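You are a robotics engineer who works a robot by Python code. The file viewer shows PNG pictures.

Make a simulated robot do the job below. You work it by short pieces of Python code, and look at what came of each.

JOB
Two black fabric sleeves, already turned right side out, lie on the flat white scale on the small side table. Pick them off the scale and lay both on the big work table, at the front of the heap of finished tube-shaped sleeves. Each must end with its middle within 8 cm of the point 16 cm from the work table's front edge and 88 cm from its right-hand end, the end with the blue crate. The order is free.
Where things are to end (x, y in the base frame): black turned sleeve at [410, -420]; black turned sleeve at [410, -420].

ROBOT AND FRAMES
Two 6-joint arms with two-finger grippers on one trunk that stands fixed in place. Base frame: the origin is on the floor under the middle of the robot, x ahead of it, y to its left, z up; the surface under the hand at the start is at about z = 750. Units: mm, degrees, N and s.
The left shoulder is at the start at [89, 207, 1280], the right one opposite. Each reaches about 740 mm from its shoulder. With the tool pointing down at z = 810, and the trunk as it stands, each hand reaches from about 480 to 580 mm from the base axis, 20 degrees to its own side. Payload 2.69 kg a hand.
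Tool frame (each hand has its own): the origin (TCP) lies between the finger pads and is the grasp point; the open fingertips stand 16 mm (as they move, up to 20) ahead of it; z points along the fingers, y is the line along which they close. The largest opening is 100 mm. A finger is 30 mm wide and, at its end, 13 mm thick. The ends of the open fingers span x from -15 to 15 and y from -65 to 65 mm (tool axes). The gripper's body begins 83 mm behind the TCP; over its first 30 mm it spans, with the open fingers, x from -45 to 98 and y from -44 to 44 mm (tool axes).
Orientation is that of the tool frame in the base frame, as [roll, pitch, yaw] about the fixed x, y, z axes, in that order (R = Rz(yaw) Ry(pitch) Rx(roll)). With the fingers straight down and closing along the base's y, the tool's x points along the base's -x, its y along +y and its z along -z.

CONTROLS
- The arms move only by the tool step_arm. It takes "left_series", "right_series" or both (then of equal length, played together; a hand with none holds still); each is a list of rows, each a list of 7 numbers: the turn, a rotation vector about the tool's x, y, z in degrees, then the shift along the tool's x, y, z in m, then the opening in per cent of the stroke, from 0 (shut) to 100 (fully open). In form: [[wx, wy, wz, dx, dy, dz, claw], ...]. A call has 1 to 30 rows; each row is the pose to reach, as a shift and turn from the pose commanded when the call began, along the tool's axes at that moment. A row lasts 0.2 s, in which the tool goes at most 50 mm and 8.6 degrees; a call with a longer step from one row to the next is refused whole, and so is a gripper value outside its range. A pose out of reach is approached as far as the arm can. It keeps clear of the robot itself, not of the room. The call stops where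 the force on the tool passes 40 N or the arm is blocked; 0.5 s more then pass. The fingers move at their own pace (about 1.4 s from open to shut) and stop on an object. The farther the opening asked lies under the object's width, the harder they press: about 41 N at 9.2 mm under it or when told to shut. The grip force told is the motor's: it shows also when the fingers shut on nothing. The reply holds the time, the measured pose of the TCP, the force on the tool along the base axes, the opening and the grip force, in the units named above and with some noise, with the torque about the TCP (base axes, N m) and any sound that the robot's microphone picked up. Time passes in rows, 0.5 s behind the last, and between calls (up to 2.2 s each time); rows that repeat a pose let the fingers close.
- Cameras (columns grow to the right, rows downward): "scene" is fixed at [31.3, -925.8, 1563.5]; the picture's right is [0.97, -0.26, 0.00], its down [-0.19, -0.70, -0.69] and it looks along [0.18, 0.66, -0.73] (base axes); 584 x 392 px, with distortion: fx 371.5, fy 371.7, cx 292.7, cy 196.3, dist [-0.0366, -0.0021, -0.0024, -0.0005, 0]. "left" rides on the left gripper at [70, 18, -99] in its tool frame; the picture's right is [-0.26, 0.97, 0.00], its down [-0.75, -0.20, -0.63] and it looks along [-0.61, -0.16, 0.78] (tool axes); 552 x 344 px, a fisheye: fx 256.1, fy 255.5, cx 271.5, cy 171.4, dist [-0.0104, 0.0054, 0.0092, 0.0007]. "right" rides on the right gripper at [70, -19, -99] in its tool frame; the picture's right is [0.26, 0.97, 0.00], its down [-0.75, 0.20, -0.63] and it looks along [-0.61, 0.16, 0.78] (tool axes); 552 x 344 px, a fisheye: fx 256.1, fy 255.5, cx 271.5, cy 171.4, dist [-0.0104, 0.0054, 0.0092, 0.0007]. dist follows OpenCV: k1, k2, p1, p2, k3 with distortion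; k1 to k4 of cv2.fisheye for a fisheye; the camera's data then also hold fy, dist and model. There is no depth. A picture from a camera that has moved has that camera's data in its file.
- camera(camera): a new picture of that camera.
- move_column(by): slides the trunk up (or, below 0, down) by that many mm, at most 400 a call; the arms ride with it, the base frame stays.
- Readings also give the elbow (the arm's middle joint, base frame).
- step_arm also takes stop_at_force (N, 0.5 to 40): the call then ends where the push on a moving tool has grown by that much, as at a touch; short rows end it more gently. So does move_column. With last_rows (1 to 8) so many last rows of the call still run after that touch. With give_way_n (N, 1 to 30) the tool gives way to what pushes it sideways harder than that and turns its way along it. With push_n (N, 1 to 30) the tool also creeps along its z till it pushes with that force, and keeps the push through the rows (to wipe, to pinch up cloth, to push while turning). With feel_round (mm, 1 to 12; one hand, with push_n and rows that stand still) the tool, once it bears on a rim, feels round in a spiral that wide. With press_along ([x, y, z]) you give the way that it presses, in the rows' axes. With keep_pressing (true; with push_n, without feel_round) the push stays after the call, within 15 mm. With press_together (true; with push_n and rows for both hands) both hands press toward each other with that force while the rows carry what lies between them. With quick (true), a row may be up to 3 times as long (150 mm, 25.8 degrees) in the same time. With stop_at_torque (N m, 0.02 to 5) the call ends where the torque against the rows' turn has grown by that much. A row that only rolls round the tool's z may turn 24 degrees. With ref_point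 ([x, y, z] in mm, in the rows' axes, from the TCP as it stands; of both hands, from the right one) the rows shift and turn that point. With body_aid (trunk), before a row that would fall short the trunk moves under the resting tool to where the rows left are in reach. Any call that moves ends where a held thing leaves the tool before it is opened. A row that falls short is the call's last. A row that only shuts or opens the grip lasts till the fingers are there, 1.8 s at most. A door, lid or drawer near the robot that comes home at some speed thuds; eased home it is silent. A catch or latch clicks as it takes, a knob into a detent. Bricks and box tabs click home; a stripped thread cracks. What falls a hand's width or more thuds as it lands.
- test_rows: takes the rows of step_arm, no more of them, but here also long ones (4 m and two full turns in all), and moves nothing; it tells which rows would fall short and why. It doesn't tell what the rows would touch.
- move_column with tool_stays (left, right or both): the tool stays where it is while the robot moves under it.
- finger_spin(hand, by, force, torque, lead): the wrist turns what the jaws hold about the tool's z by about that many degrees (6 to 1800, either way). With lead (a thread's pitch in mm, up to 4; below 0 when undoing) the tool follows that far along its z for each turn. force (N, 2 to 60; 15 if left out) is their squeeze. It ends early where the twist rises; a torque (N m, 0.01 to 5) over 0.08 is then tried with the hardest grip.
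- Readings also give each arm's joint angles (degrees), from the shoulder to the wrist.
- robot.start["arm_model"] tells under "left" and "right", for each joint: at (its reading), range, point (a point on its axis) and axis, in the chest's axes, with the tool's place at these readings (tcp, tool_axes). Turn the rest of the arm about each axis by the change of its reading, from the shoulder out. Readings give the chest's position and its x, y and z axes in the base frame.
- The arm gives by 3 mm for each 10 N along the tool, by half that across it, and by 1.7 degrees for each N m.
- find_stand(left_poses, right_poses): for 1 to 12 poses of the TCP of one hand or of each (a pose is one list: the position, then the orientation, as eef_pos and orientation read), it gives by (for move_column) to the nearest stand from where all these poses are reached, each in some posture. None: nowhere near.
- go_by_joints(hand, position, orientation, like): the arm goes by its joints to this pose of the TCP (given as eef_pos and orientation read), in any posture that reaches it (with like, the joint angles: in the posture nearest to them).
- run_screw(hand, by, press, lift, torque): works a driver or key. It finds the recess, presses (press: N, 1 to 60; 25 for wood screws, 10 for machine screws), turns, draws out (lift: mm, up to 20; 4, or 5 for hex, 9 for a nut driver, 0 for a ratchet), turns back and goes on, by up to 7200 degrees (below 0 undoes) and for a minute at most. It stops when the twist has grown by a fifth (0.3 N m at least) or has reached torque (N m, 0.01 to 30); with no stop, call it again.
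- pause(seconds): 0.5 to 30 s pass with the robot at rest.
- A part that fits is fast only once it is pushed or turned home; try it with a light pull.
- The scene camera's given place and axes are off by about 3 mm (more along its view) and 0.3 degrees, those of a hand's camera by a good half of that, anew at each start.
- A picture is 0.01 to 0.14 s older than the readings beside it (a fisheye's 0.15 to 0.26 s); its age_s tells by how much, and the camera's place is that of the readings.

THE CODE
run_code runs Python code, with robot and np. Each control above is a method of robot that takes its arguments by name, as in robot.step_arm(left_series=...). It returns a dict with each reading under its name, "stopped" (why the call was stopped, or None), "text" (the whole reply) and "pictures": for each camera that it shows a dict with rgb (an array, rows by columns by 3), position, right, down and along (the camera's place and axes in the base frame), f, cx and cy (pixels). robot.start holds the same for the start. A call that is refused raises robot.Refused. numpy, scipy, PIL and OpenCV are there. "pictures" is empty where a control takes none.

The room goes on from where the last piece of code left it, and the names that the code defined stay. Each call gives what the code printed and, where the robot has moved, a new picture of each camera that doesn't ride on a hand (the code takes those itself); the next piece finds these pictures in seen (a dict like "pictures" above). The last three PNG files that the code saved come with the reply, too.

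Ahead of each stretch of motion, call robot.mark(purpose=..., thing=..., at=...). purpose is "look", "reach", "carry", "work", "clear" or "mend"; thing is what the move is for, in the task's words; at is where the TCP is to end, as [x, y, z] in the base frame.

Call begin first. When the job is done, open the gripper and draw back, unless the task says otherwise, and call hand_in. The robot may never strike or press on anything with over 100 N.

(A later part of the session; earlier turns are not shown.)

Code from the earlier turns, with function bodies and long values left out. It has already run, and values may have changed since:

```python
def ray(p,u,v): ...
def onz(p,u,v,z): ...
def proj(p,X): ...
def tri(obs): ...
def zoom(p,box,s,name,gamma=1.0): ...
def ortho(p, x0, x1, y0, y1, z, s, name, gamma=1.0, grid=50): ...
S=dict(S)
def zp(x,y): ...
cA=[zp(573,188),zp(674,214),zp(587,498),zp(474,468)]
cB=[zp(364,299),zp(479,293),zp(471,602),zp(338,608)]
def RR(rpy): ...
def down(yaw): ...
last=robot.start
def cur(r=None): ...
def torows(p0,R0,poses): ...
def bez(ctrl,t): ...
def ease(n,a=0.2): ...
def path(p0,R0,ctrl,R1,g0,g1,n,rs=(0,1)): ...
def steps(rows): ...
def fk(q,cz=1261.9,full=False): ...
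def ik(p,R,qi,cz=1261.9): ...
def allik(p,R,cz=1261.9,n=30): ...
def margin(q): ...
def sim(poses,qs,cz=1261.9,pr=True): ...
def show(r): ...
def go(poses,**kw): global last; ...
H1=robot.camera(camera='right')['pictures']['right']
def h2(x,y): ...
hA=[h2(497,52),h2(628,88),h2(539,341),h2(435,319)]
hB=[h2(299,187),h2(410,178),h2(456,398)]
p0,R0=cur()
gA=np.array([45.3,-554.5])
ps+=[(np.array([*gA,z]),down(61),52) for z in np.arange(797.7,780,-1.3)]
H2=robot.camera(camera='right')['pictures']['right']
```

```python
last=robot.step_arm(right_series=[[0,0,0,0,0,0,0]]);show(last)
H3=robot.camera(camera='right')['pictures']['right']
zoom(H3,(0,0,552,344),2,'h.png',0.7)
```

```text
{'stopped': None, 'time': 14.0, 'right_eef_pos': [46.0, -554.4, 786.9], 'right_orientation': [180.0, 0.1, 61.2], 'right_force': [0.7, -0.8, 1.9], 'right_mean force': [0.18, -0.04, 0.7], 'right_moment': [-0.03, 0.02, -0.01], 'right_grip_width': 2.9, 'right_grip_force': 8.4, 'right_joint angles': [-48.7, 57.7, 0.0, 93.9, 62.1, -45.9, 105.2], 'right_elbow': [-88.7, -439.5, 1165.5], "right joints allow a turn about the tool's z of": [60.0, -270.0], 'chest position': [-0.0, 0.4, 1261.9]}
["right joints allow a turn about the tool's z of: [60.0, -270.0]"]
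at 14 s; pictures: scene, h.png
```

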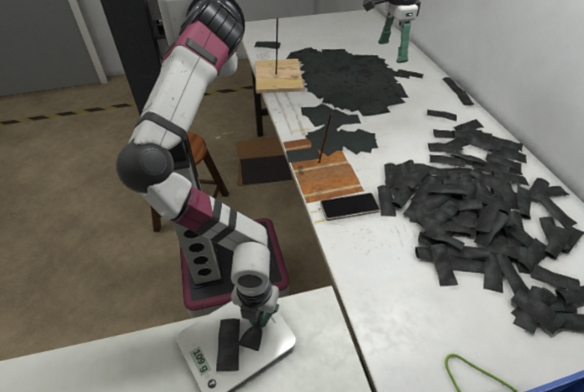

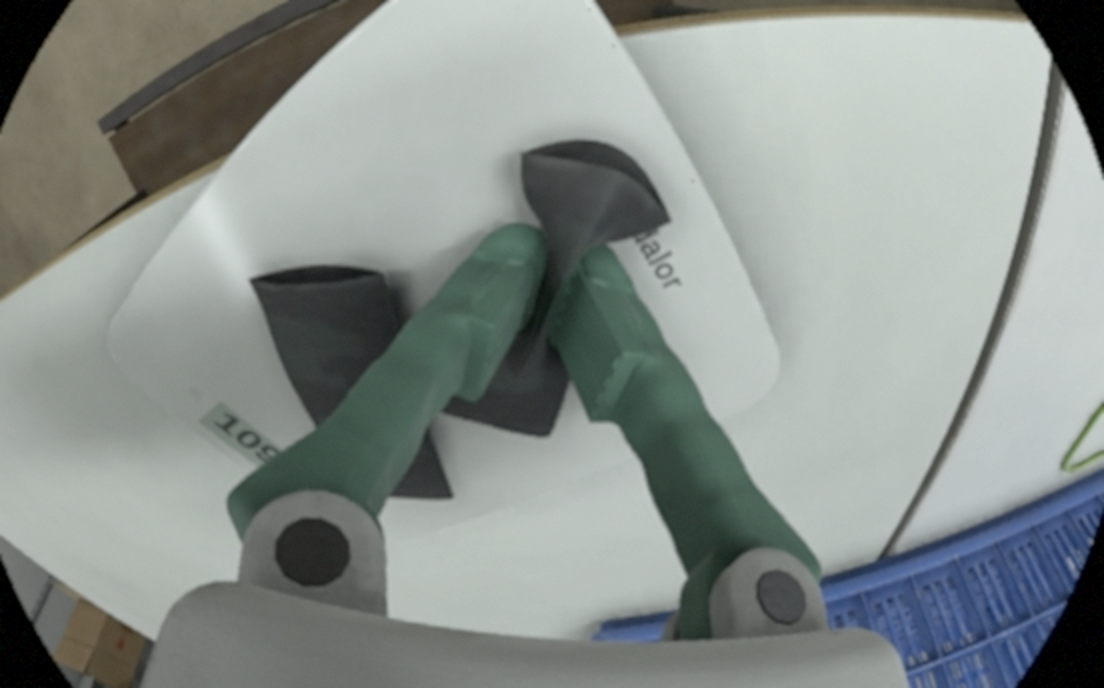

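```python
p0,R0=cur()
ps=path(p0,R0,[[46,-555,870],[70,-570,860],[270,-540,870],[440,-411,880],[440,-411,815]],down(90),0,0,22,rs=(0.1,0.95))
rows=torows(p0,R0,ps);t=robot.test_rows(right_series=rows)['text'];print(steps(rows),t)
sim(ps,last['right_joint angles'])
if 'every row' in t:
    robot.mark(purpose='carry',thing='black turned sleeve',at=[440,-411,772])
    go(ps)
    H4=robot.camera(camera='right')['pictures']['right']
    zoom(H4,(0,0,552,344),2,'h.png',0.7)
    S4=robot.camera(camera='scene')['pictures']['scene']
    zoom(S4,(160,150,480,392),4,'z.png',0.7)
```

```text
(np.float64(25.8), np.float64(1.8)) every row is in reach
[  46.1 -554.5  793.7] [-49.9  59.    0.   95.2  62.5 -45.3 106.4] 0.0 16.1 [ -90.8 -440.3 1173.1]
[  46.9 -554.9  806.4] [-52.5  62.1   0.   97.9  63.7 -43.8 108.7] 0.0 13.5 [ -90.1 -446.9 1189.6]
[  51.3 -555.8  824.3] [-55.9  67.    0.  101.2  65.5 -41.2 112.2] 0.0 10.1 [ -84.4 -456.8 1213.8]
[  67.3 -556.   842.3] [-58.1  72.7   0.  104.5  67.2 -39.3 115.8] 0.0 7.9 [ -70.1 -468.2 1236.1]
[  91.  -553.7  852. ] [-56.8  75.9   0.  106.5  67.6 -40.5 117.8] 0.0 9.2 [ -56.1 -475.2 1242.7]
[ 115.9 -549.5  857.2] [-53.4  76.8   0.  107.8  67.4 -44.  118.7] 0.0 12.6 [ -45.7 -479.  1238.8]
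[ 141.  -544.   860.4] [-48.7  76.2   0.  108.6  66.8 -49.  118.8] 0.0 17.3 [ -37.4 -480.7 1228. ]
[ 165.9 -537.5  862.4] [-43.1  74.4   0.  109.   65.8 -54.9 118.3] 0.0 22.9 [ -29.5 -480.7 1211.8]
[ 190.6 -530.1  863.8] [-37.   71.7   0.  109.   64.4 -61.5 117.4] 0.0 29.0 [ -20.3 -478.8 1191.5]
[ 215.1 -522.1  864.7] [-30.8  68.2   0.  108.6  62.5 -68.2 116.1] 0.0 35.2 [  -8.8 -474.9 1168.7]
[ 239.5 -513.3  865.1] [-24.5  64.3   0.  107.8  60.3 -74.8 114.4] 0.0 36.2 [   5.9 -468.8 1144.8]
[ 263.6 -504.   865.1] [-18.3  60.1   0.  106.5  57.5 -81.  112.4] 0.0 34.0 [  23.8 -460.4 1121.4]
[ 287.4 -494.1  864.7] [-12.4  55.7   0.  104.6  54.4 -86.6 110.1] 0.0 28.4 [  44.4 -449.7 1099.7]
[ 311.  -483.6  863.8] [ -6.7  51.3   0.  102.3  50.9 -91.3 107.4] 0.0 23.7 [  67.1 -436.8 1080.6]
[ 334.3 -472.5  862.2] [ -1.3  46.9   0.   99.3  47.1 -95.1 104.5] 0.0 19.9 [  91.1 -422.1 1064.9]
[ 357.2 -460.9  859.9] [  3.8  42.6   0.   95.7  43.  -97.8 101.3] 0.0 17.2 [ 115.6 -406.1 1052.6]
[ 379.7 -448.7  856.3] [  8.6  38.5   0.   91.5  38.8 -99.4  98. ] 0.0 15.6 [ 140. -389. 1044.]
[ 401.6 -436.   850.9] [ 13.2  34.6   0.   86.4  34.6 -99.7  94.5] 0.0 15.3 [ 163.6 -371.2 1038.6]
[ 421.1 -423.9  842.8] [ 17.2  31.1   0.   80.7  30.8 -98.5  91.3] 0.0 16.5 [ 184.5 -354.1 1036.2]
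[ 433.8 -415.4  832.4] [ 20.   28.5   0.   75.5  28.  -96.3  89. ] 0.0 18.7 [ 198.5 -341.3 1035.6]
[ 439.2 -411.6  821.7] [ 21.3  27.1   0.   71.5  26.4 -93.9  87.9] 0.0 21.1 [ 205.4 -333.9 1035.2]
[ 440. -411.  815.] [ 21.7  26.5   0.   69.6  25.9 -92.4  87.3] 0.0 22.6 [ 207.3 -331.1 1034.8]
{'stopped': None, 'time': 18.7, 'right_eef_pos': [440.4, -408.9, 815.6], 'right_orientation': [-180.0, -0.2, 89.8], 'right_force': [-0.2, -0.4, -0.4], 'right_moment': [-0.02, -0.02, -0.02], 'right_grip_width': 2.9, 'right_grip_force': 8.0, 'right_joint angles': [21.6, 26.4, 0.0, 70.0, 25.9, -92.7, 87.7], 'right_elbow': [206.0, -331.4, 1035.9], "right joints allow a turn about the tool's z of": [80.0, -260.0], 'chest position': [0.2, 0.3, 1261.9]}
["right joints allow a turn about the tool's z of: [80.0, -260.0]"]
at 19 s; pictures: scene, h.png, z.png
```

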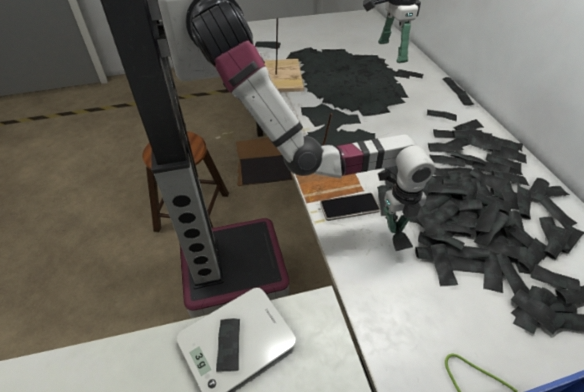

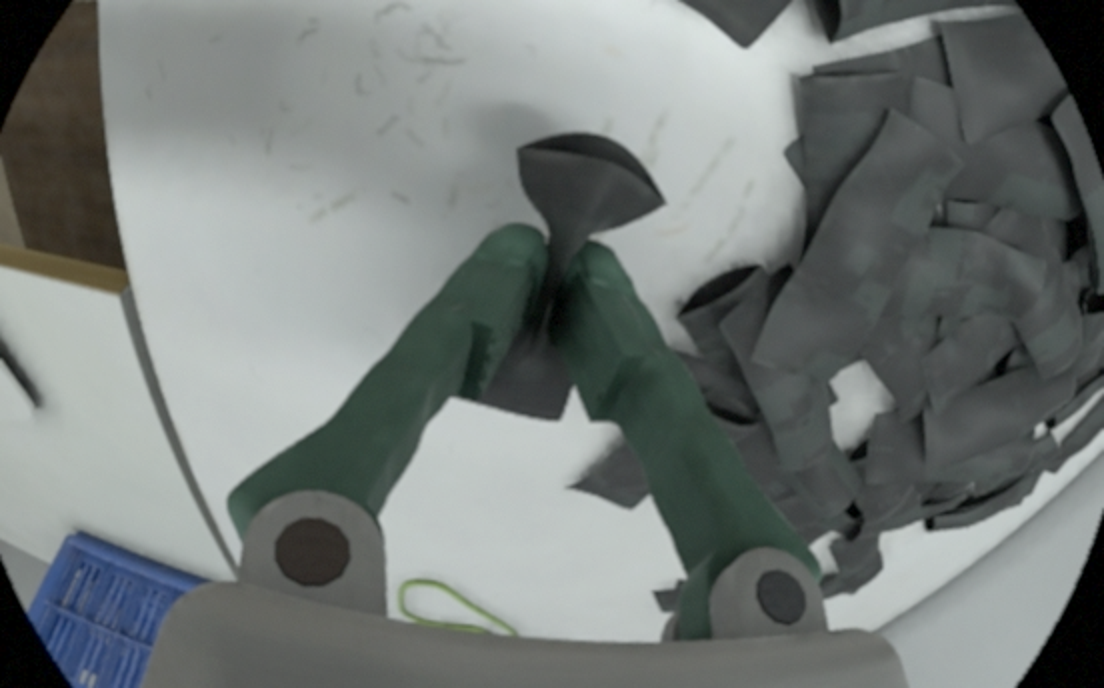

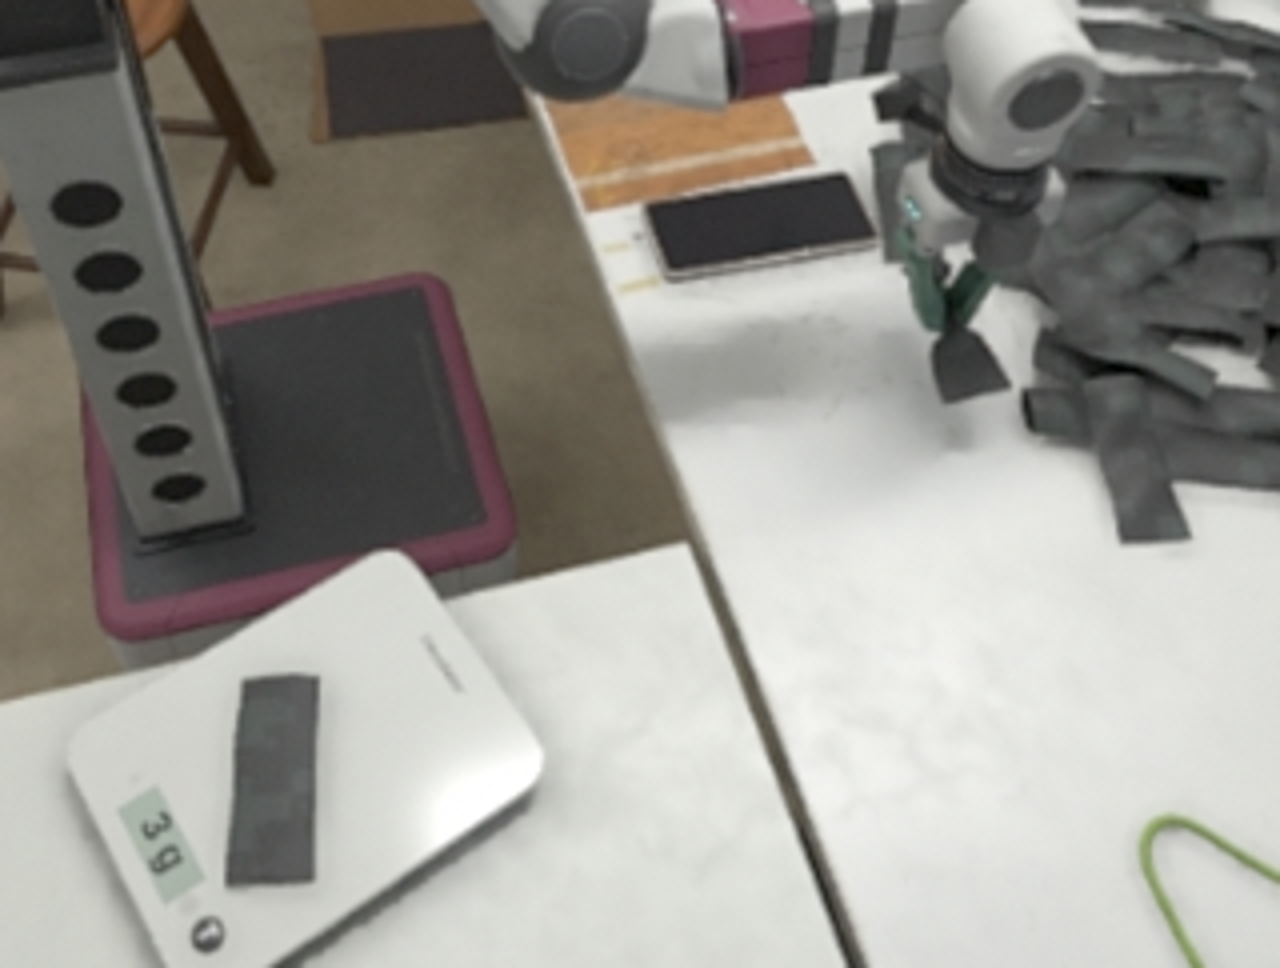

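```python
p0,R0=cur()
ps=path(p0,R0,[[440,-411,778]],down(90),0,0,8)
ps+=[(np.array([440,-411,z]),down(90),0) for z in (776,774.5,773,772,771)]
go(ps,stop_at_force=3)
H5=robot.camera(camera='right')['pictures']['right']
zoom(H5,(0,0,552,344),2,'h.png',0.7)
```

```text
{'stopped': None, 'time': 21.8, 'right_eef_pos': [439.4, -412.6, 770.6], 'right_orientation': [-179.9, 0.4, 90.2], 'right_force': [0.5, 0.3, 0.3], 'right_moment': [0.01, 0.01, -0.03], 'right_grip_width': 2.9, 'right_grip_force': 7.6, 'right_joint angles': [24.5, 23.8, 0.0, 55.0, 23.2, -81.4, 83.0], 'right_elbow': [220.5, -316.0, 1037.4], "right joints allow a turn about the tool's z of": [90.0, -250.0], 'chest position': [0.2, 0.3, 1261.9]}
["right joints allow a turn about the tool's z of: [90.0, -250.0]"]
at 22 s; pictures: scene, h.png
```

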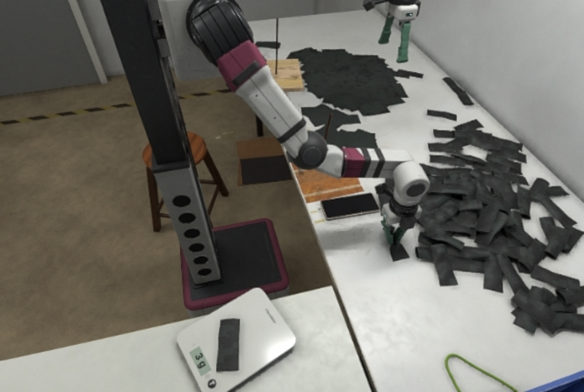

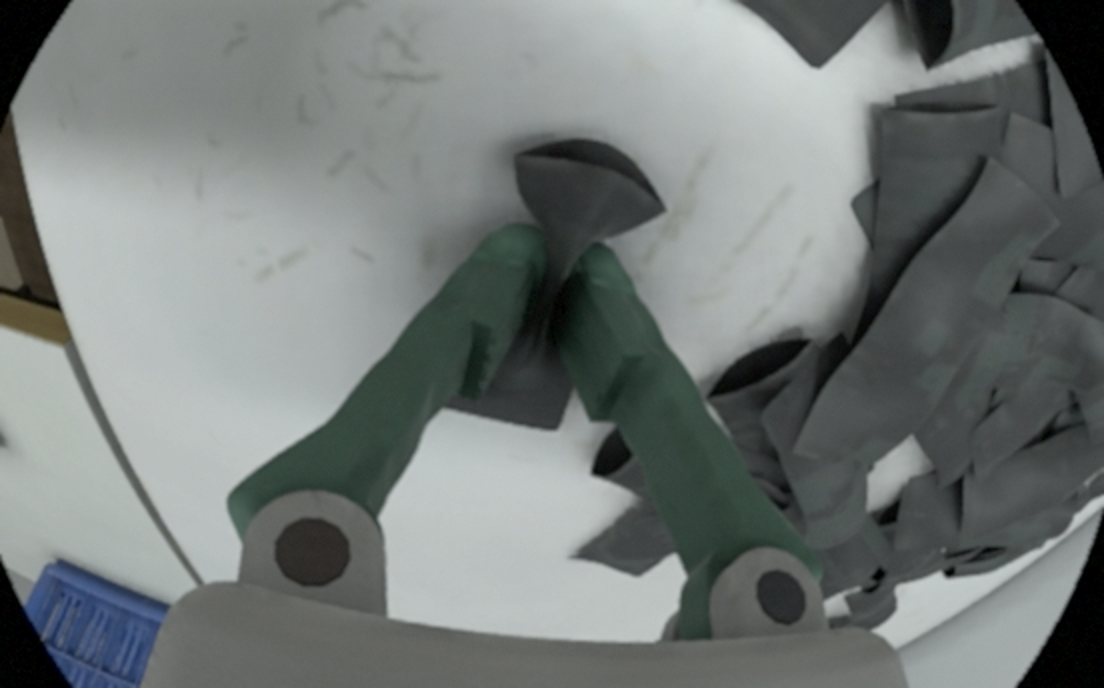

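```python
robot.mark(purpose='clear',thing='black turned sleeve',at=[440,-412,771])
last=robot.step_arm(right_series=[[0,0,0,0,0,0,56]]);show(last)
H6=robot.camera(camera='right')['pictures']['right']
zoom(H6,(0,0,552,344),2,'h.png',0.7)
for uv in hB: print(onz(H1,*uv,771))
for uv in [h2(250,279),h2(384,272),h2(453,497)]: print(onz(H2,*uv,771))
for uv in cB: print(onz(S,*uv,771))
```

```text
{'stopped': None, 'time': 23.2, 'right_eef_pos': [439.9, -412.6, 770.4], 'right_orientation': [-179.9, 0.3, 90.1], 'right_force': [0.6, -0.3, -0.9], 'right_mean force': [-0.26, 0.0, -0.04], 'right_moment': [-0.02, -0.04, -0.02], 'right_grip_width': 56.0, 'right_grip_force': 0.1, 'right_joint angles': [24.7, 23.9, 0.0, 54.7, 23.3, -81.4, 83.0], 'right_elbow': [221.7, -311.6, 1034.2], "right joints allow a turn about the tool's z of": [90.0, -250.0], 'chest position': [0.1, 0.3, 1261.9]}
["right joints allow a turn about the tool's z of: [90.0, -250.0]"]
[ -37.3 -528.7  771. ]
[   4.4 -539.5  771. ]
[ -16.4 -643.4  771. ]
[ -36.8 -530.9  771. ]
[   5.7 -541.   771. ]
[ -13.3 -645.   771. ]
[ -31.7 -527.9  771. ]
[  10.4 -536.3  771. ]
[ -10.7 -646.9  771. ]
[ -55.  -637.5  771. ]
at 23 s; pictures: scene, h.png
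```

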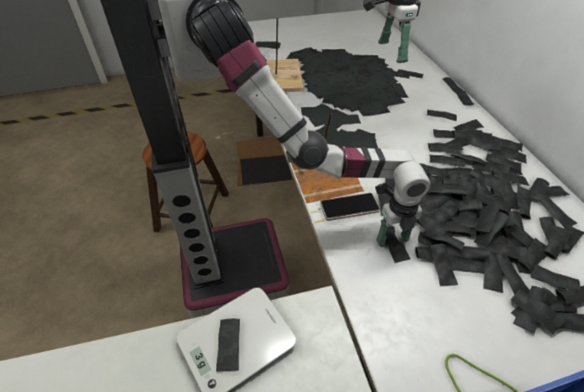

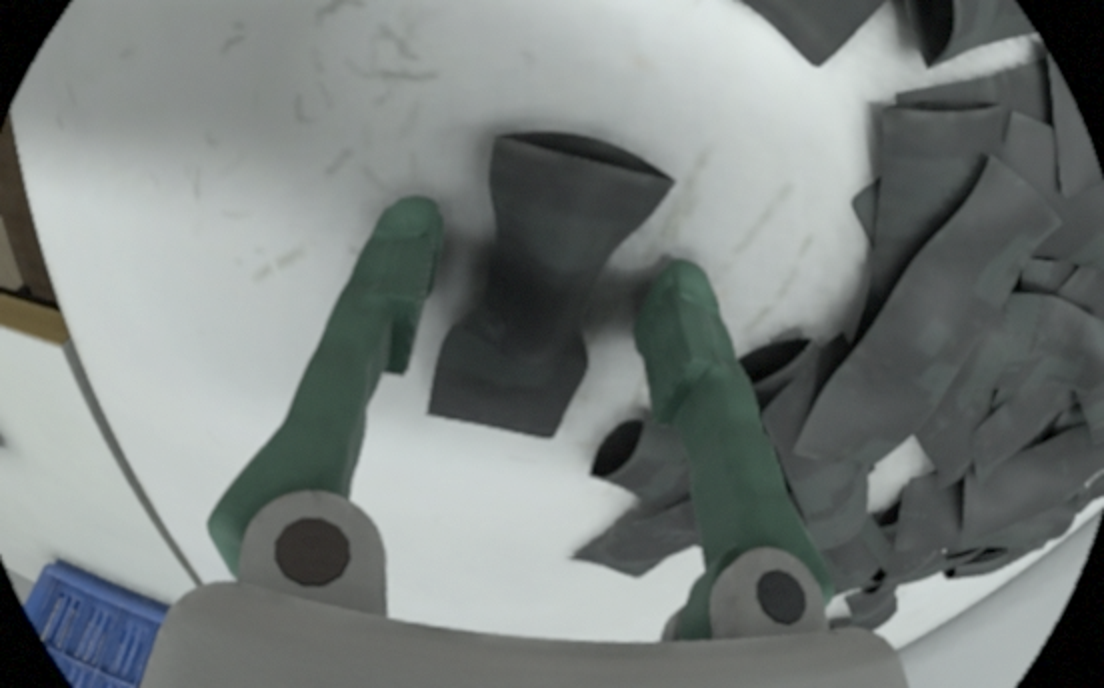

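```python
p0,R0=cur()
gB=np.array([-25.5,-586.0])
ps=path(p0,R0,[[440,-412,860],[430,-420,850],[230,-550,850],[-15,-588,850],[*gB,865],[*gB,801]],down(78.7),56,56,24,rs=(0.1,0.9))
rows=torows(p0,R0,ps);t=robot.test_rows(right_series=rows)['text'];print(steps(rows),t)
sim(ps,last['right_joint angles'])
if 'every row' in t:
    robot.mark(purpose='reach',thing='black turned sleeve',at=[*gB,787])
    go(ps)
    H7=robot.camera(camera='right')['pictures']['right']
    zoom(H7,(0,0,552,344),2,'h.png',0.7)
    ortho(H7,-100,60,-670,-510,771,5,'o.png',0.7,20);
```

```text
(np.float64(27.9), np.float64(0.7)) every row is in reach
[ 439.9 -412.6  777.5] [ 23.8  24.3   0.   57.6  23.5 -83.2  83.8] 0.0 31.8 [ 218.1 -319.2 1035.2]
[ 439.4 -412.8  790.4] [ 22.8  25.    0.   62.1  24.1 -86.6  85. ] 0.0 28.4 [ 213.1 -323.6 1034.3]
[ 436.2 -414.8  808.7] [ 21.2  26.5   0.   68.5  25.6 -91.1  86.6] 0.0 23.9 [ 205.1 -331.5 1033.8]
[ 422.9 -422.6  827.2] [ 17.9  29.4   0.   76.7  28.6 -95.6  88.8] 0.0 19.4 [ 188.3 -346.3 1033.3]
[ 400.2 -435.1  837.4] [ 13.1  33.1   0.   84.1  32.6 -97.6  91.3] 0.0 17.4 [ 163.5 -364.8 1034.2]
[ 375.8 -447.6  842.4] [  8.   36.9   0.   89.9  36.8 -97.6  93.7] 0.0 17.4 [ 137.2 -382.6 1038.2]
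[ 350.8 -459.8  845.3] [  2.7  40.9   0.   94.6  40.9 -96.1  95.9] 0.0 18.9 [ 110.5 -399.7 1046. ]
[ 325.5 -471.5  847.2] [ -2.8  45.    0.   98.5  44.9 -93.4  98. ] 0.0 21.6 [  83.8 -415.8 1057.7]
[ 300.  -482.8  848.4] [ -8.6  49.3   0.  101.6  48.7 -89.5  99.8] 0.0 25.5 [  58.  -430.5 1073.4]
[ 274.3 -493.7  849.2] [-14.5  53.7   0.  104.1  52.1 -84.7 101.3] 0.0 30.3 [  33.9 -443.5 1092.8]
[ 248.4 -504.2  849.8] [-20.7  58.    0.  105.9  55.3 -79.  102.4] 0.0 36.0 [  12.2 -454.4 1115. ]
[ 222.4 -514.3  850.2] [-27.   62.2   0.  107.1  58.1 -72.7 103.2] 0.0 36.9 [  -6.4 -463.  1139.1]
[ 196.2 -524.1  850.5] [-33.3  66.1   0.  107.7  60.5 -66.  103.5] 0.0 32.7 [ -21.5 -469.3 1163.6]
[ 169.9 -533.4  850.6] [-39.6  69.5   0.  107.7  62.7 -59.1 103.3] 0.0 26.4 [ -33.2 -473.3 1187.1]
[ 143.4 -542.4  850.6] [-45.6  72.2   0.  107.3  64.7 -52.5 102.5] 0.0 20.4 [ -42.2 -475.4 1208.2]
[ 116.8 -550.9  850.4] [-51.1  74.2   0.  106.3  66.8 -46.3 101. ] 0.0 14.9 [ -49.4 -475.9 1225.7]
[  90.1 -559.   850. ] [-55.9  75.4   0.  104.9  69.  -40.9  98.6] 0.0 10.1 [ -55.9 -474.9 1239.2]
[  63.2 -566.6  849.1] [-59.7  75.6   0.  103.   71.8 -36.5  95.1] 0.0 6.3 [ -62.7 -472.8 1248.3]
[  36.2 -573.7  847.4] [-62.6  75.    0.  100.5  75.2 -33.3  90.3] 0.0 3.4 [ -70.4 -469.6 1252.9]
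[   9.3 -580.   843.8] [-64.1  73.4   0.   97.4  79.2 -31.4  84.2] 0.0 1.9 [ -79.3 -465.1 1252.3]
[ -13.4 -584.4  835.8] [-63.5  70.4   0.   93.6  82.1 -31.5  77.5] 0.0 2.5 [ -89.1 -458.9 1243.2]
[ -23.9 -585.9  820.9] [-60.4  66.3   0.   89.6  81.7 -33.8  73.1] 0.0 5.6 [ -96.8 -451.4 1223.5]
[ -25.4 -586.   808.1] [-57.3  63.3   0.   86.8  80.2 -35.8  71.2] 0.0 8.7 [ -99.2 -446.1 1206.6]
[ -25.5 -586.   801. ] [-55.6  61.8   0.   85.2  79.4 -36.8  70.2] 0.0 10.4 [ -99.5 -443.3 1197.3]
{'stopped': None, 'time': 28.5, 'right_eef_pos': [-26.0, -586.8, 799.2], 'right_orientation': [-179.7, -0.3, 79.0], 'right_force': [1.0, 0.9, -0.1], 'right_moment': [-0.01, 0.03, -0.03], 'right_grip_width': 56.0, 'right_grip_force': 0.1, 'right_joint angles': [-55.3, 62.0, 0.0, 84.6, 80.5, -37.2, 69.1], 'right_elbow': [-95.8, -443.0, 1198.0], "right joints allow a turn about the tool's z of": [100.0, -240.0], 'chest position': [-0.1, 0.2, 1261.9]}
["right joints allow a turn about the tool's z of: [100.0, -240.0]"]
at 28 s; pictures: scene, h.png, o.png
```

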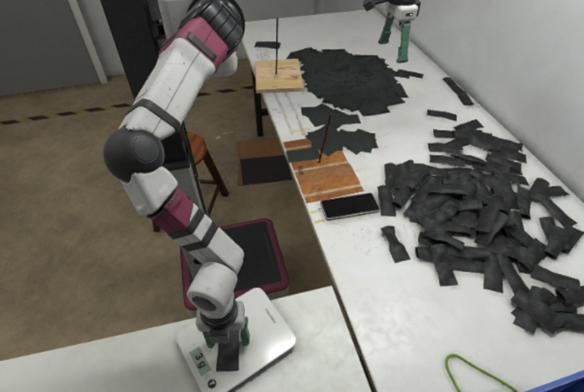

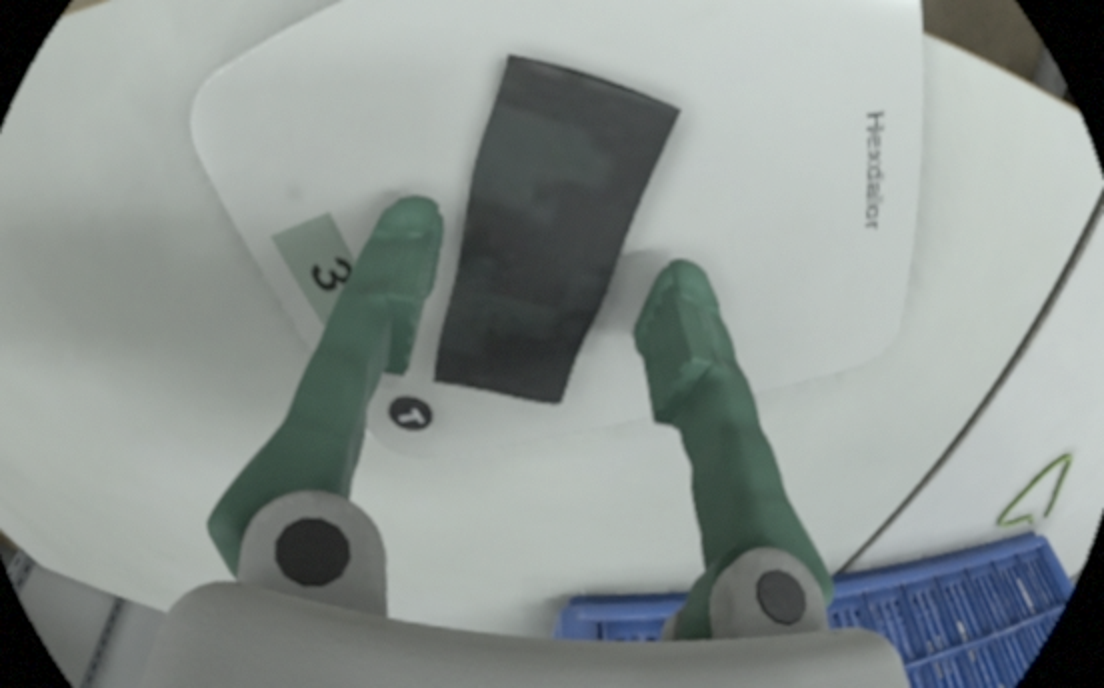

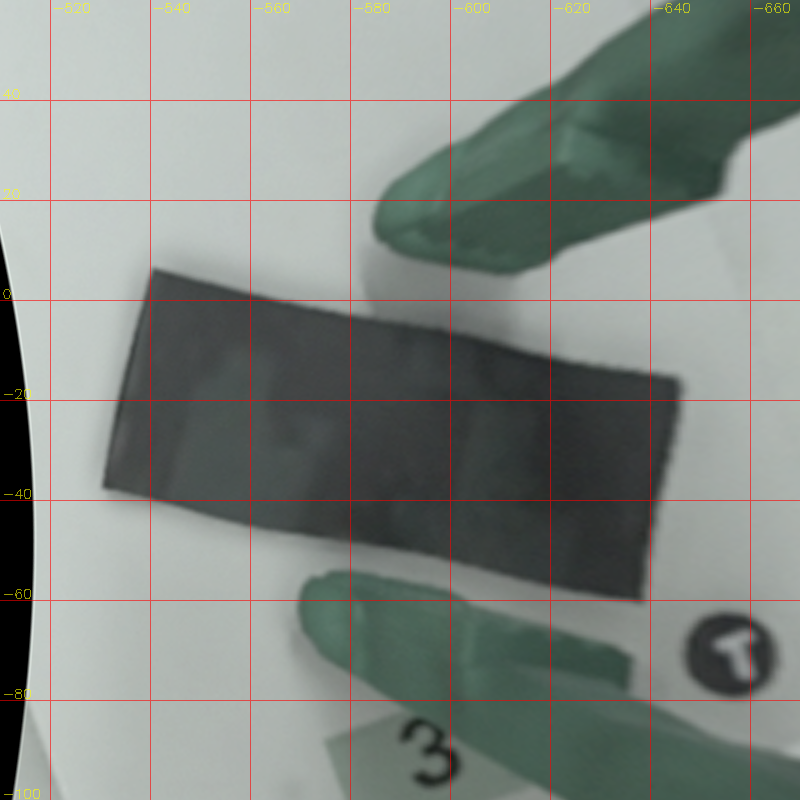

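```python
ps=[(np.array([-26.7,-587,z]),down(78.8),56) for z in (796.5,794,792,790.3,789,787.8,786.7,785.7,784.7,783.7,782.7)]
go(ps,stop_at_force=2.5)
if abs(last['right_eef_pos'][2]-787)<2.5:
    last=robot.step_arm(right_series=[[0,0,0,0,0,0,0]]);show(last)
H8=robot.camera(camera='right')['pictures']['right']
zoom(H8,(0,0,552,344),2,'h.png',0.7)
```

```text
{'stopped': "stopped in row 10 (right hand): the force on the tool changed by as much as was asked; the commanded pose now lies on the row's line, as far along as the tool got", 'time': 31.0, 'right_eef_pos': [-25.8, -587.2, 789.3], 'right_orientation': [179.8, 0.2, 78.9], 'right_force': [0.8, -0.2, 0.6], 'right_moment': [-0.02, 0.03, -0.02], 'right_grip_width': 56.0, 'right_grip_force': 0.0, 'right_joint angles': [-52.7, 59.1, 0.0, 82.0, 78.1, -38.0, 68.0], 'right_elbow': [-97.3, -437.4, 1181.6], "right joints allow a turn about the tool's z of": [100.0, -240.0], 'chest position': [-0.0, 0.4, 1261.8]}
["right joints allow a turn about the tool's z of: [100.0, -240.0]", "stopped in row 10 (right hand): the force on the tool changed by as much as was asked; the commanded pose now lies on the row's line, as far along as the tool got"]
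{'stopped': None, 'time': 32.7, 'right_eef_pos': [-24.4, -587.2, 787.8], 'right_orientation': [179.9, 0.2, 78.9], 'right_force': [-0.5, 1.0, 0.4], 'right_mean force': [-0.03, 0.09, 0.7], 'right_moment': [-0.02, 0.04, 0.02], 'right_grip_width': 2.5, 'right_grip_force': 35.7, 'right_joint angles': [-52.5, 59.1, 0.0, 82.0, 77.9, -38.2, 68.1], 'right_elbow': [-97.2, -440.8, 1180.8], "right joints allow a turn about the tool's z of": [100.0, -240.0], 'chest position': [-0.0, 0.4, 1261.9]}
["right joints allow a turn about the tool's z of: [100.0, -240.0]"]
at 33 s; pictures: scene, h.png
```

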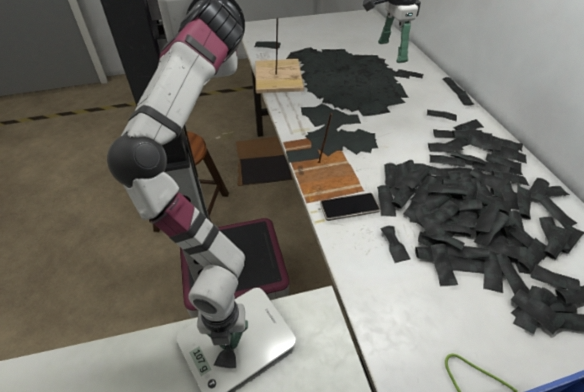

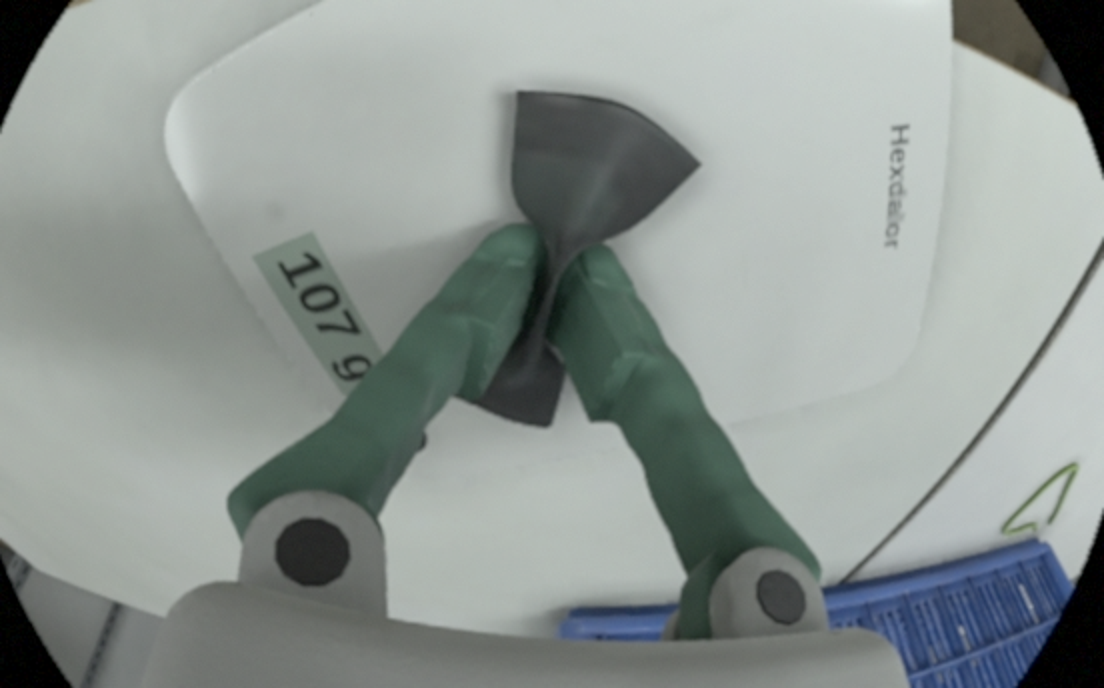

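```python
p0,R0=cur()
ps=path(p0,R0,[[-25,-587,872],[-12,-588,850],[200,-550,850],[372,-428,850],[381,-420,865],[381,-420,786]],down(90),0,0,24,rs=(0.1,0.9))
rows=torows(p0,R0,ps);t=robot.test_rows(right_series=rows)['text'];print(steps(rows),t)
sim(ps[:8],last['right_joint angles'])
if 'every row' in t:
    robot.mark(purpose='carry',thing='black turned sleeve',at=[381,-420,771])
    go(ps)
    H9=robot.camera(camera='right')['pictures']['right']
    zoom(H9,(0,0,552,344),2,'h.png',0.7)
```

```text
(np.float64(25.3), np.float64(0.7)) every row is in reach
[ -24.4 -587.2  794.2] [-53.9  60.4   0.   83.5  78.5 -37.6  69.2] 0.0 12.1 [ -98.8 -440.8 1188.3]
[ -24.  -587.1  805.9] [-56.6  62.8   0.   86.3  79.6 -36.1  71. ] 0.0 9.4 [ -98.9 -445.4 1203.3]
[ -20.6 -586.6  822.5] [-60.5  66.7   0.   90.1  81.2 -33.6  74. ] 0.0 5.5 [ -95.7 -452.4 1225.1]
[  -6.  -583.8  838.4] [-63.7  71.3   0.   94.9  80.8 -31.3  79.6] 0.0 2.3 [ -86.4 -460.7 1246.1]
[  17.4 -578.1  845.8] [-64.1  74.1   0.   98.7  77.4 -31.4  86.1] 0.0 1.9 [ -76.7 -466.6 1254.1]
[  41.6 -571.4  848.9] [-62.6  75.4   0.  101.6  73.8 -33.3  91.6] 0.0 3.4 [ -68.8 -470.4 1254.3]
[  65.8 -564.1  850.4] [-60.1  75.9   0.  103.9  70.6 -36.3  95.9] 0.0 5.9 [ -62.3 -473.1 1249.9]
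[  89.8 -556.2  851.1] [-56.6  75.7   0.  105.8  68.1 -40.4  99.1] 0.0 9.4 [ -56.5 -474.9 1241.6]
{'stopped': None, 'time': 37.9, 'right_eef_pos': [380.9, -421.3, 787.3], 'right_orientation': [179.8, -0.2, 89.6], 'right_force': [0.5, 0.6, 0.6], 'right_moment': [-0.02, -0.01, -0.04], 'right_grip_width': 2.5, 'right_grip_force': 41.5, 'right_joint angles': [9.5, 27.8, 0.0, 80.1, 27.9, -90.1, 88.6], 'right_elbow': [147.5, -342.8, 1017.9], "right joints allow a turn about the tool's z of": [80.0, -260.0], 'chest position': [0.4, 0.3, 1261.9]}
["right joints allow a turn about the tool's z of: [80.0, -260.0]"]
at 38 s; pictures: scene, h.png
```

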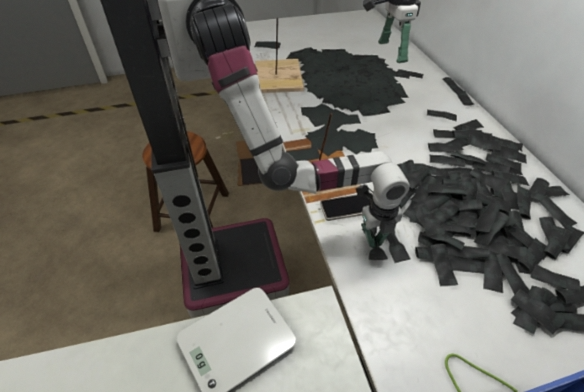

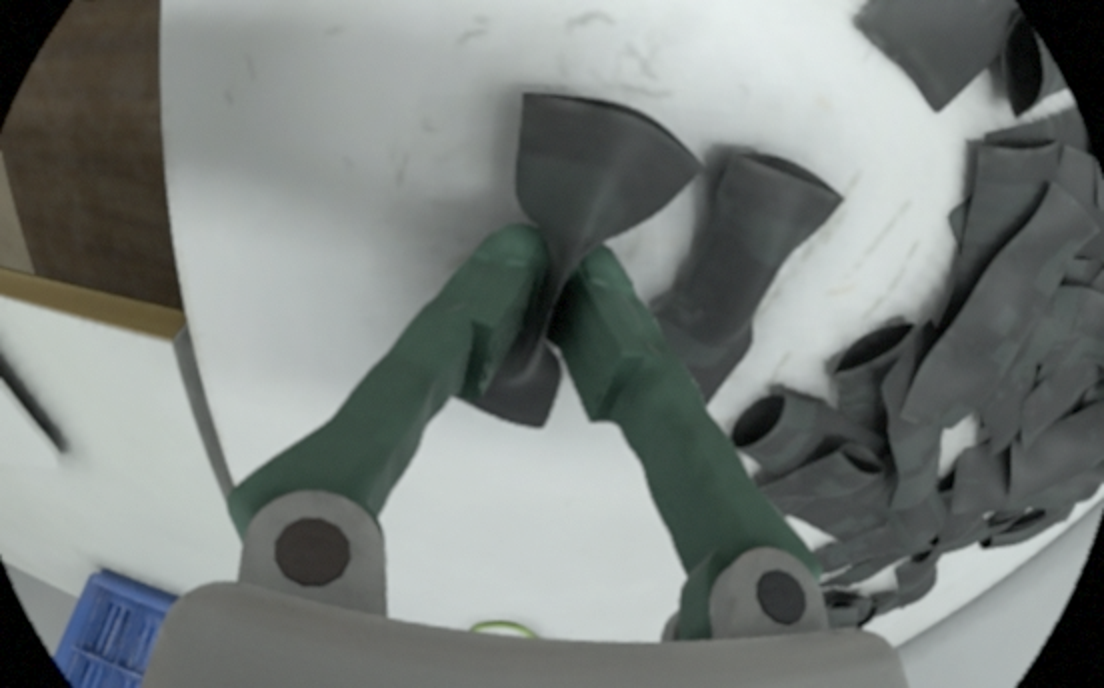

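```python
ps=[(np.array([380.5,-420.5,z]),down(90),0) for z in (783.5,780,777,774.7,773,771.7,770.8)]
go(ps,stop_at_force=3)
robot.mark(purpose='clear',thing='black turned sleeve',at=[380.5,-420.5,771])
last=robot.step_arm(right_series=[[0,0,0,0,0,0,47]]);show(last)
H10=robot.camera(camera='right')['pictures']['right']
zoom(H10,(0,0,552,344),2,'h.png',0.7)
```

```text
{'stopped': None, 'time': 42.2, 'right_eef_pos': [379.6, -420.7, 771.0], 'right_orientation': [-179.9, 0.3, 90.1], 'right_force': [-0.8, -0.5, -0.8], 'right_moment': [0.01, -0.02, -0.03], 'right_grip_width': 2.5, 'right_grip_force': 41.1, 'right_joint angles': [10.1, 26.4, 0.0, 75.7, 26.0, -86.8, 86.5], 'right_elbow': [152.3, -336.9, 1011.5], "right joints allow a turn about the tool's z of": [80.0, -250.0], 'chest position': [-0.0, 0.3, 1261.9]}
["right joints allow a turn about the tool's z of: [80.0, -250.0]"]
{'stopped': None, 'time': 43.4, 'right_eef_pos': [379.8, -421.2, 771.8], 'right_orientation': [-179.9, 0.3, 90.1], 'right_force': [-0.2, -0.1, 0.6], 'right_mean force': [-0.23, 0.13, 0.02], 'right_moment': [-0.03, 0.04, 0.0], 'right_grip_width': 46.9, 'right_grip_force': 0.0, 'right_joint angles': [10.3, 26.3, 0.0, 75.6, 26.0, -86.9, 86.6], 'right_elbow': [150.5, -336.4, 1015.4], "right joints allow a turn about the tool's z of": [80.0, -250.0], 'chest position': [0.1, 0.3, 1261.9]}
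["right joints allow a turn about the tool's z of: [80.0, -250.0]"]
at 43 s; pictures: scene, h.png
```

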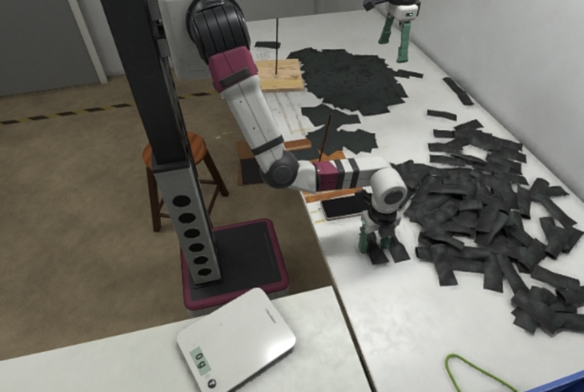

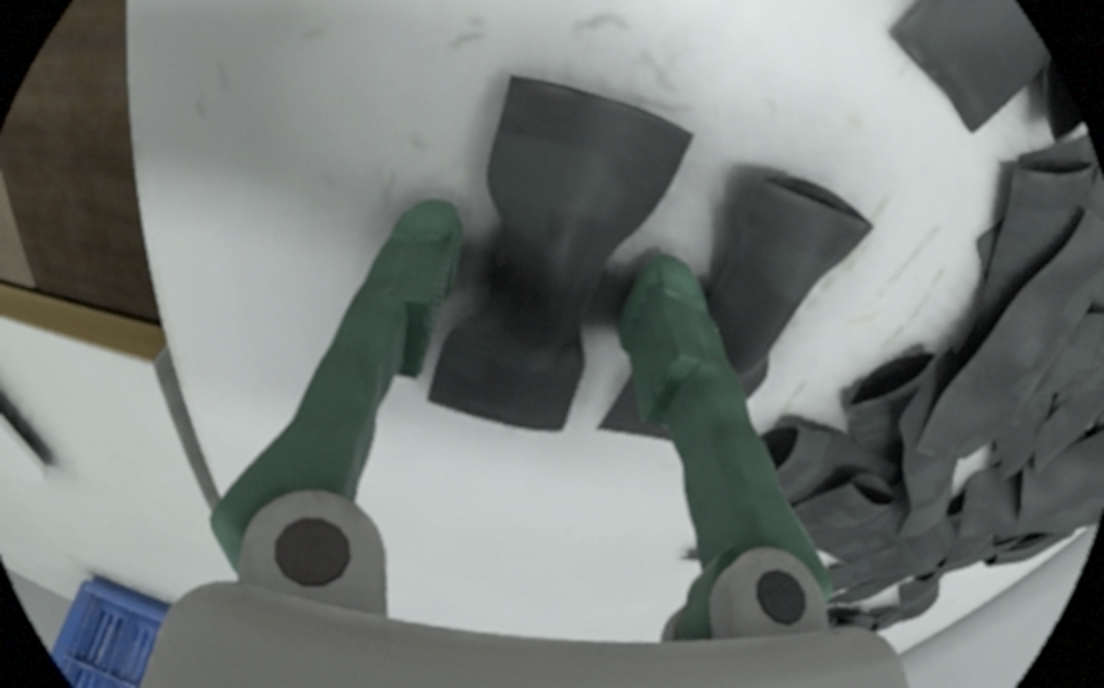

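```python
p0,R0=cur()
ps=path(p0,R0,[[380,-421,850],[372,-418,915]],down(90),47,47,8)
ps=[(p,R,float(np.interp(p[2],[805,900],[47,100]))) for p,R,g in ps]
rows=torows(p0,R0,ps);t=robot.test_rows(right_series=rows)['text'];print(steps(rows),t)
if 'every row' in t:
    robot.mark(purpose='clear',thing='black turned sleeve',at=[372,-418,915])
    go(ps)
    SF=robot.camera(camera='scene')['pictures']['scene']
    HF=robot.camera(camera='right')['pictures']['right']
    ortho(SF,-150,800,-1000,0,750,1,'o.png',0.8,100)
    ortho(HF,280,560,-560,-280,753,3,'h.png',0.8,20);
```

```text
(np.float64(20.7), np.float64(0.0)) every row is in reach
{'stopped': None, 'time': 45.3, 'right_eef_pos': [371.6, -419.9, 912.8], 'right_orientation': [179.9, 0.2, 90.2], 'right_force': [0.1, -0.4, 0.0], 'right_moment': [0.01, -0.01, 0.01], 'right_grip_width': 99.9, 'right_grip_force': 0.1, 'right_joint angles': [7.1, 42.4, 0.0, 108.7, 45.5, -110.3, 105.3], 'right_elbow': [130.8, -405.5, 1053.5], "right joints allow a turn about the tool's z of": [60.0, -270.0], 'chest position': [-0.2, 0.3, 1261.9]}
["right joints allow a turn about the tool's z of: [60.0, -270.0]"]
at 45 s; pictures: scene, o.png, h.png
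```

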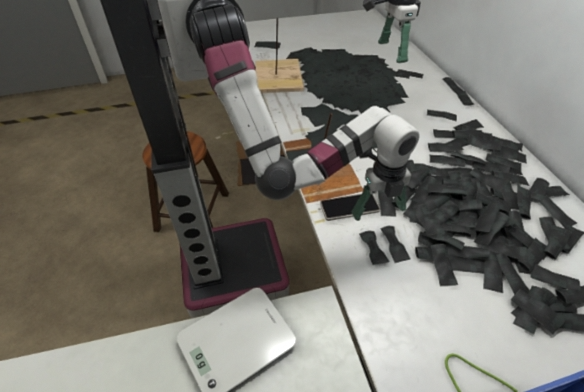

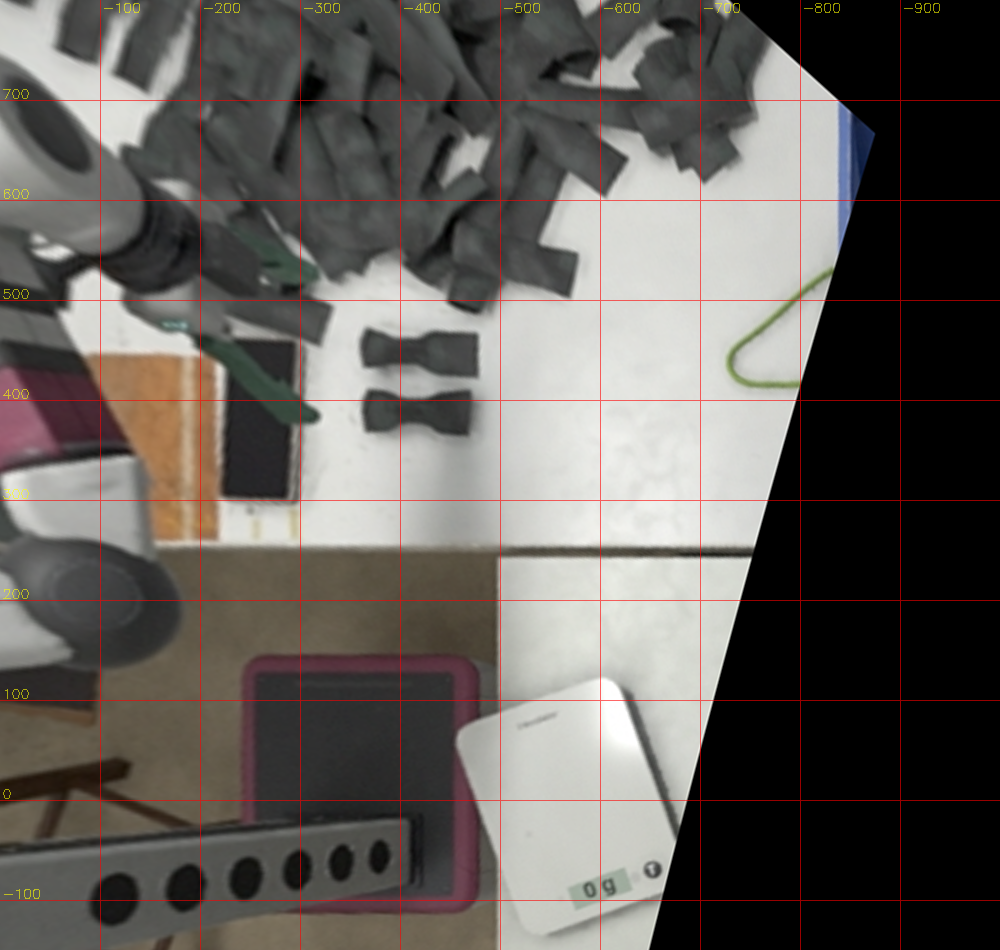

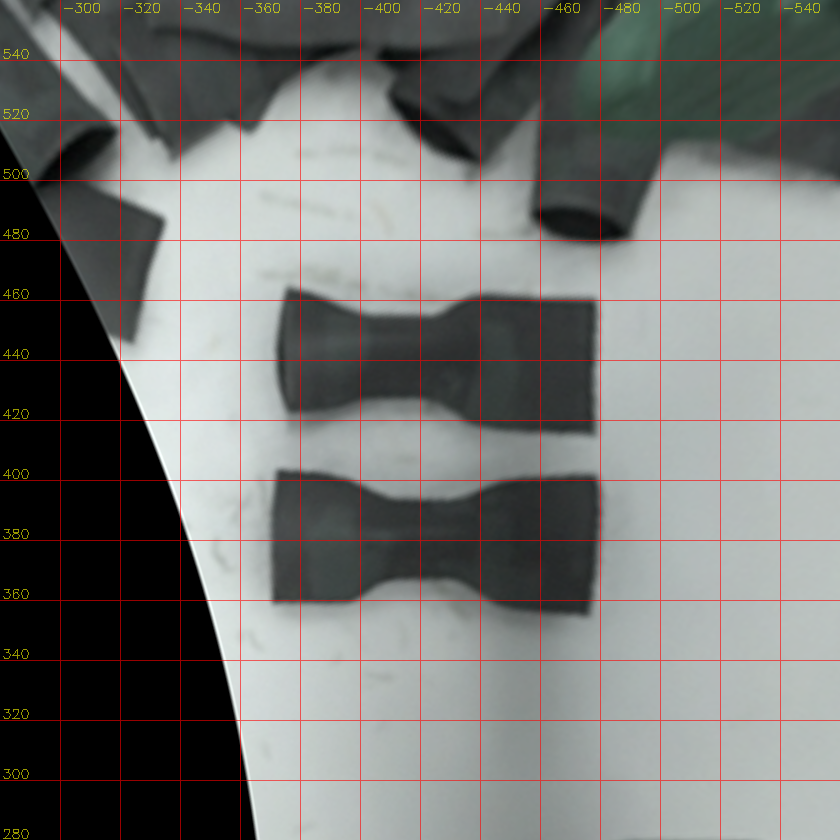

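Request:
hand_in()

```text
Handed in.
```

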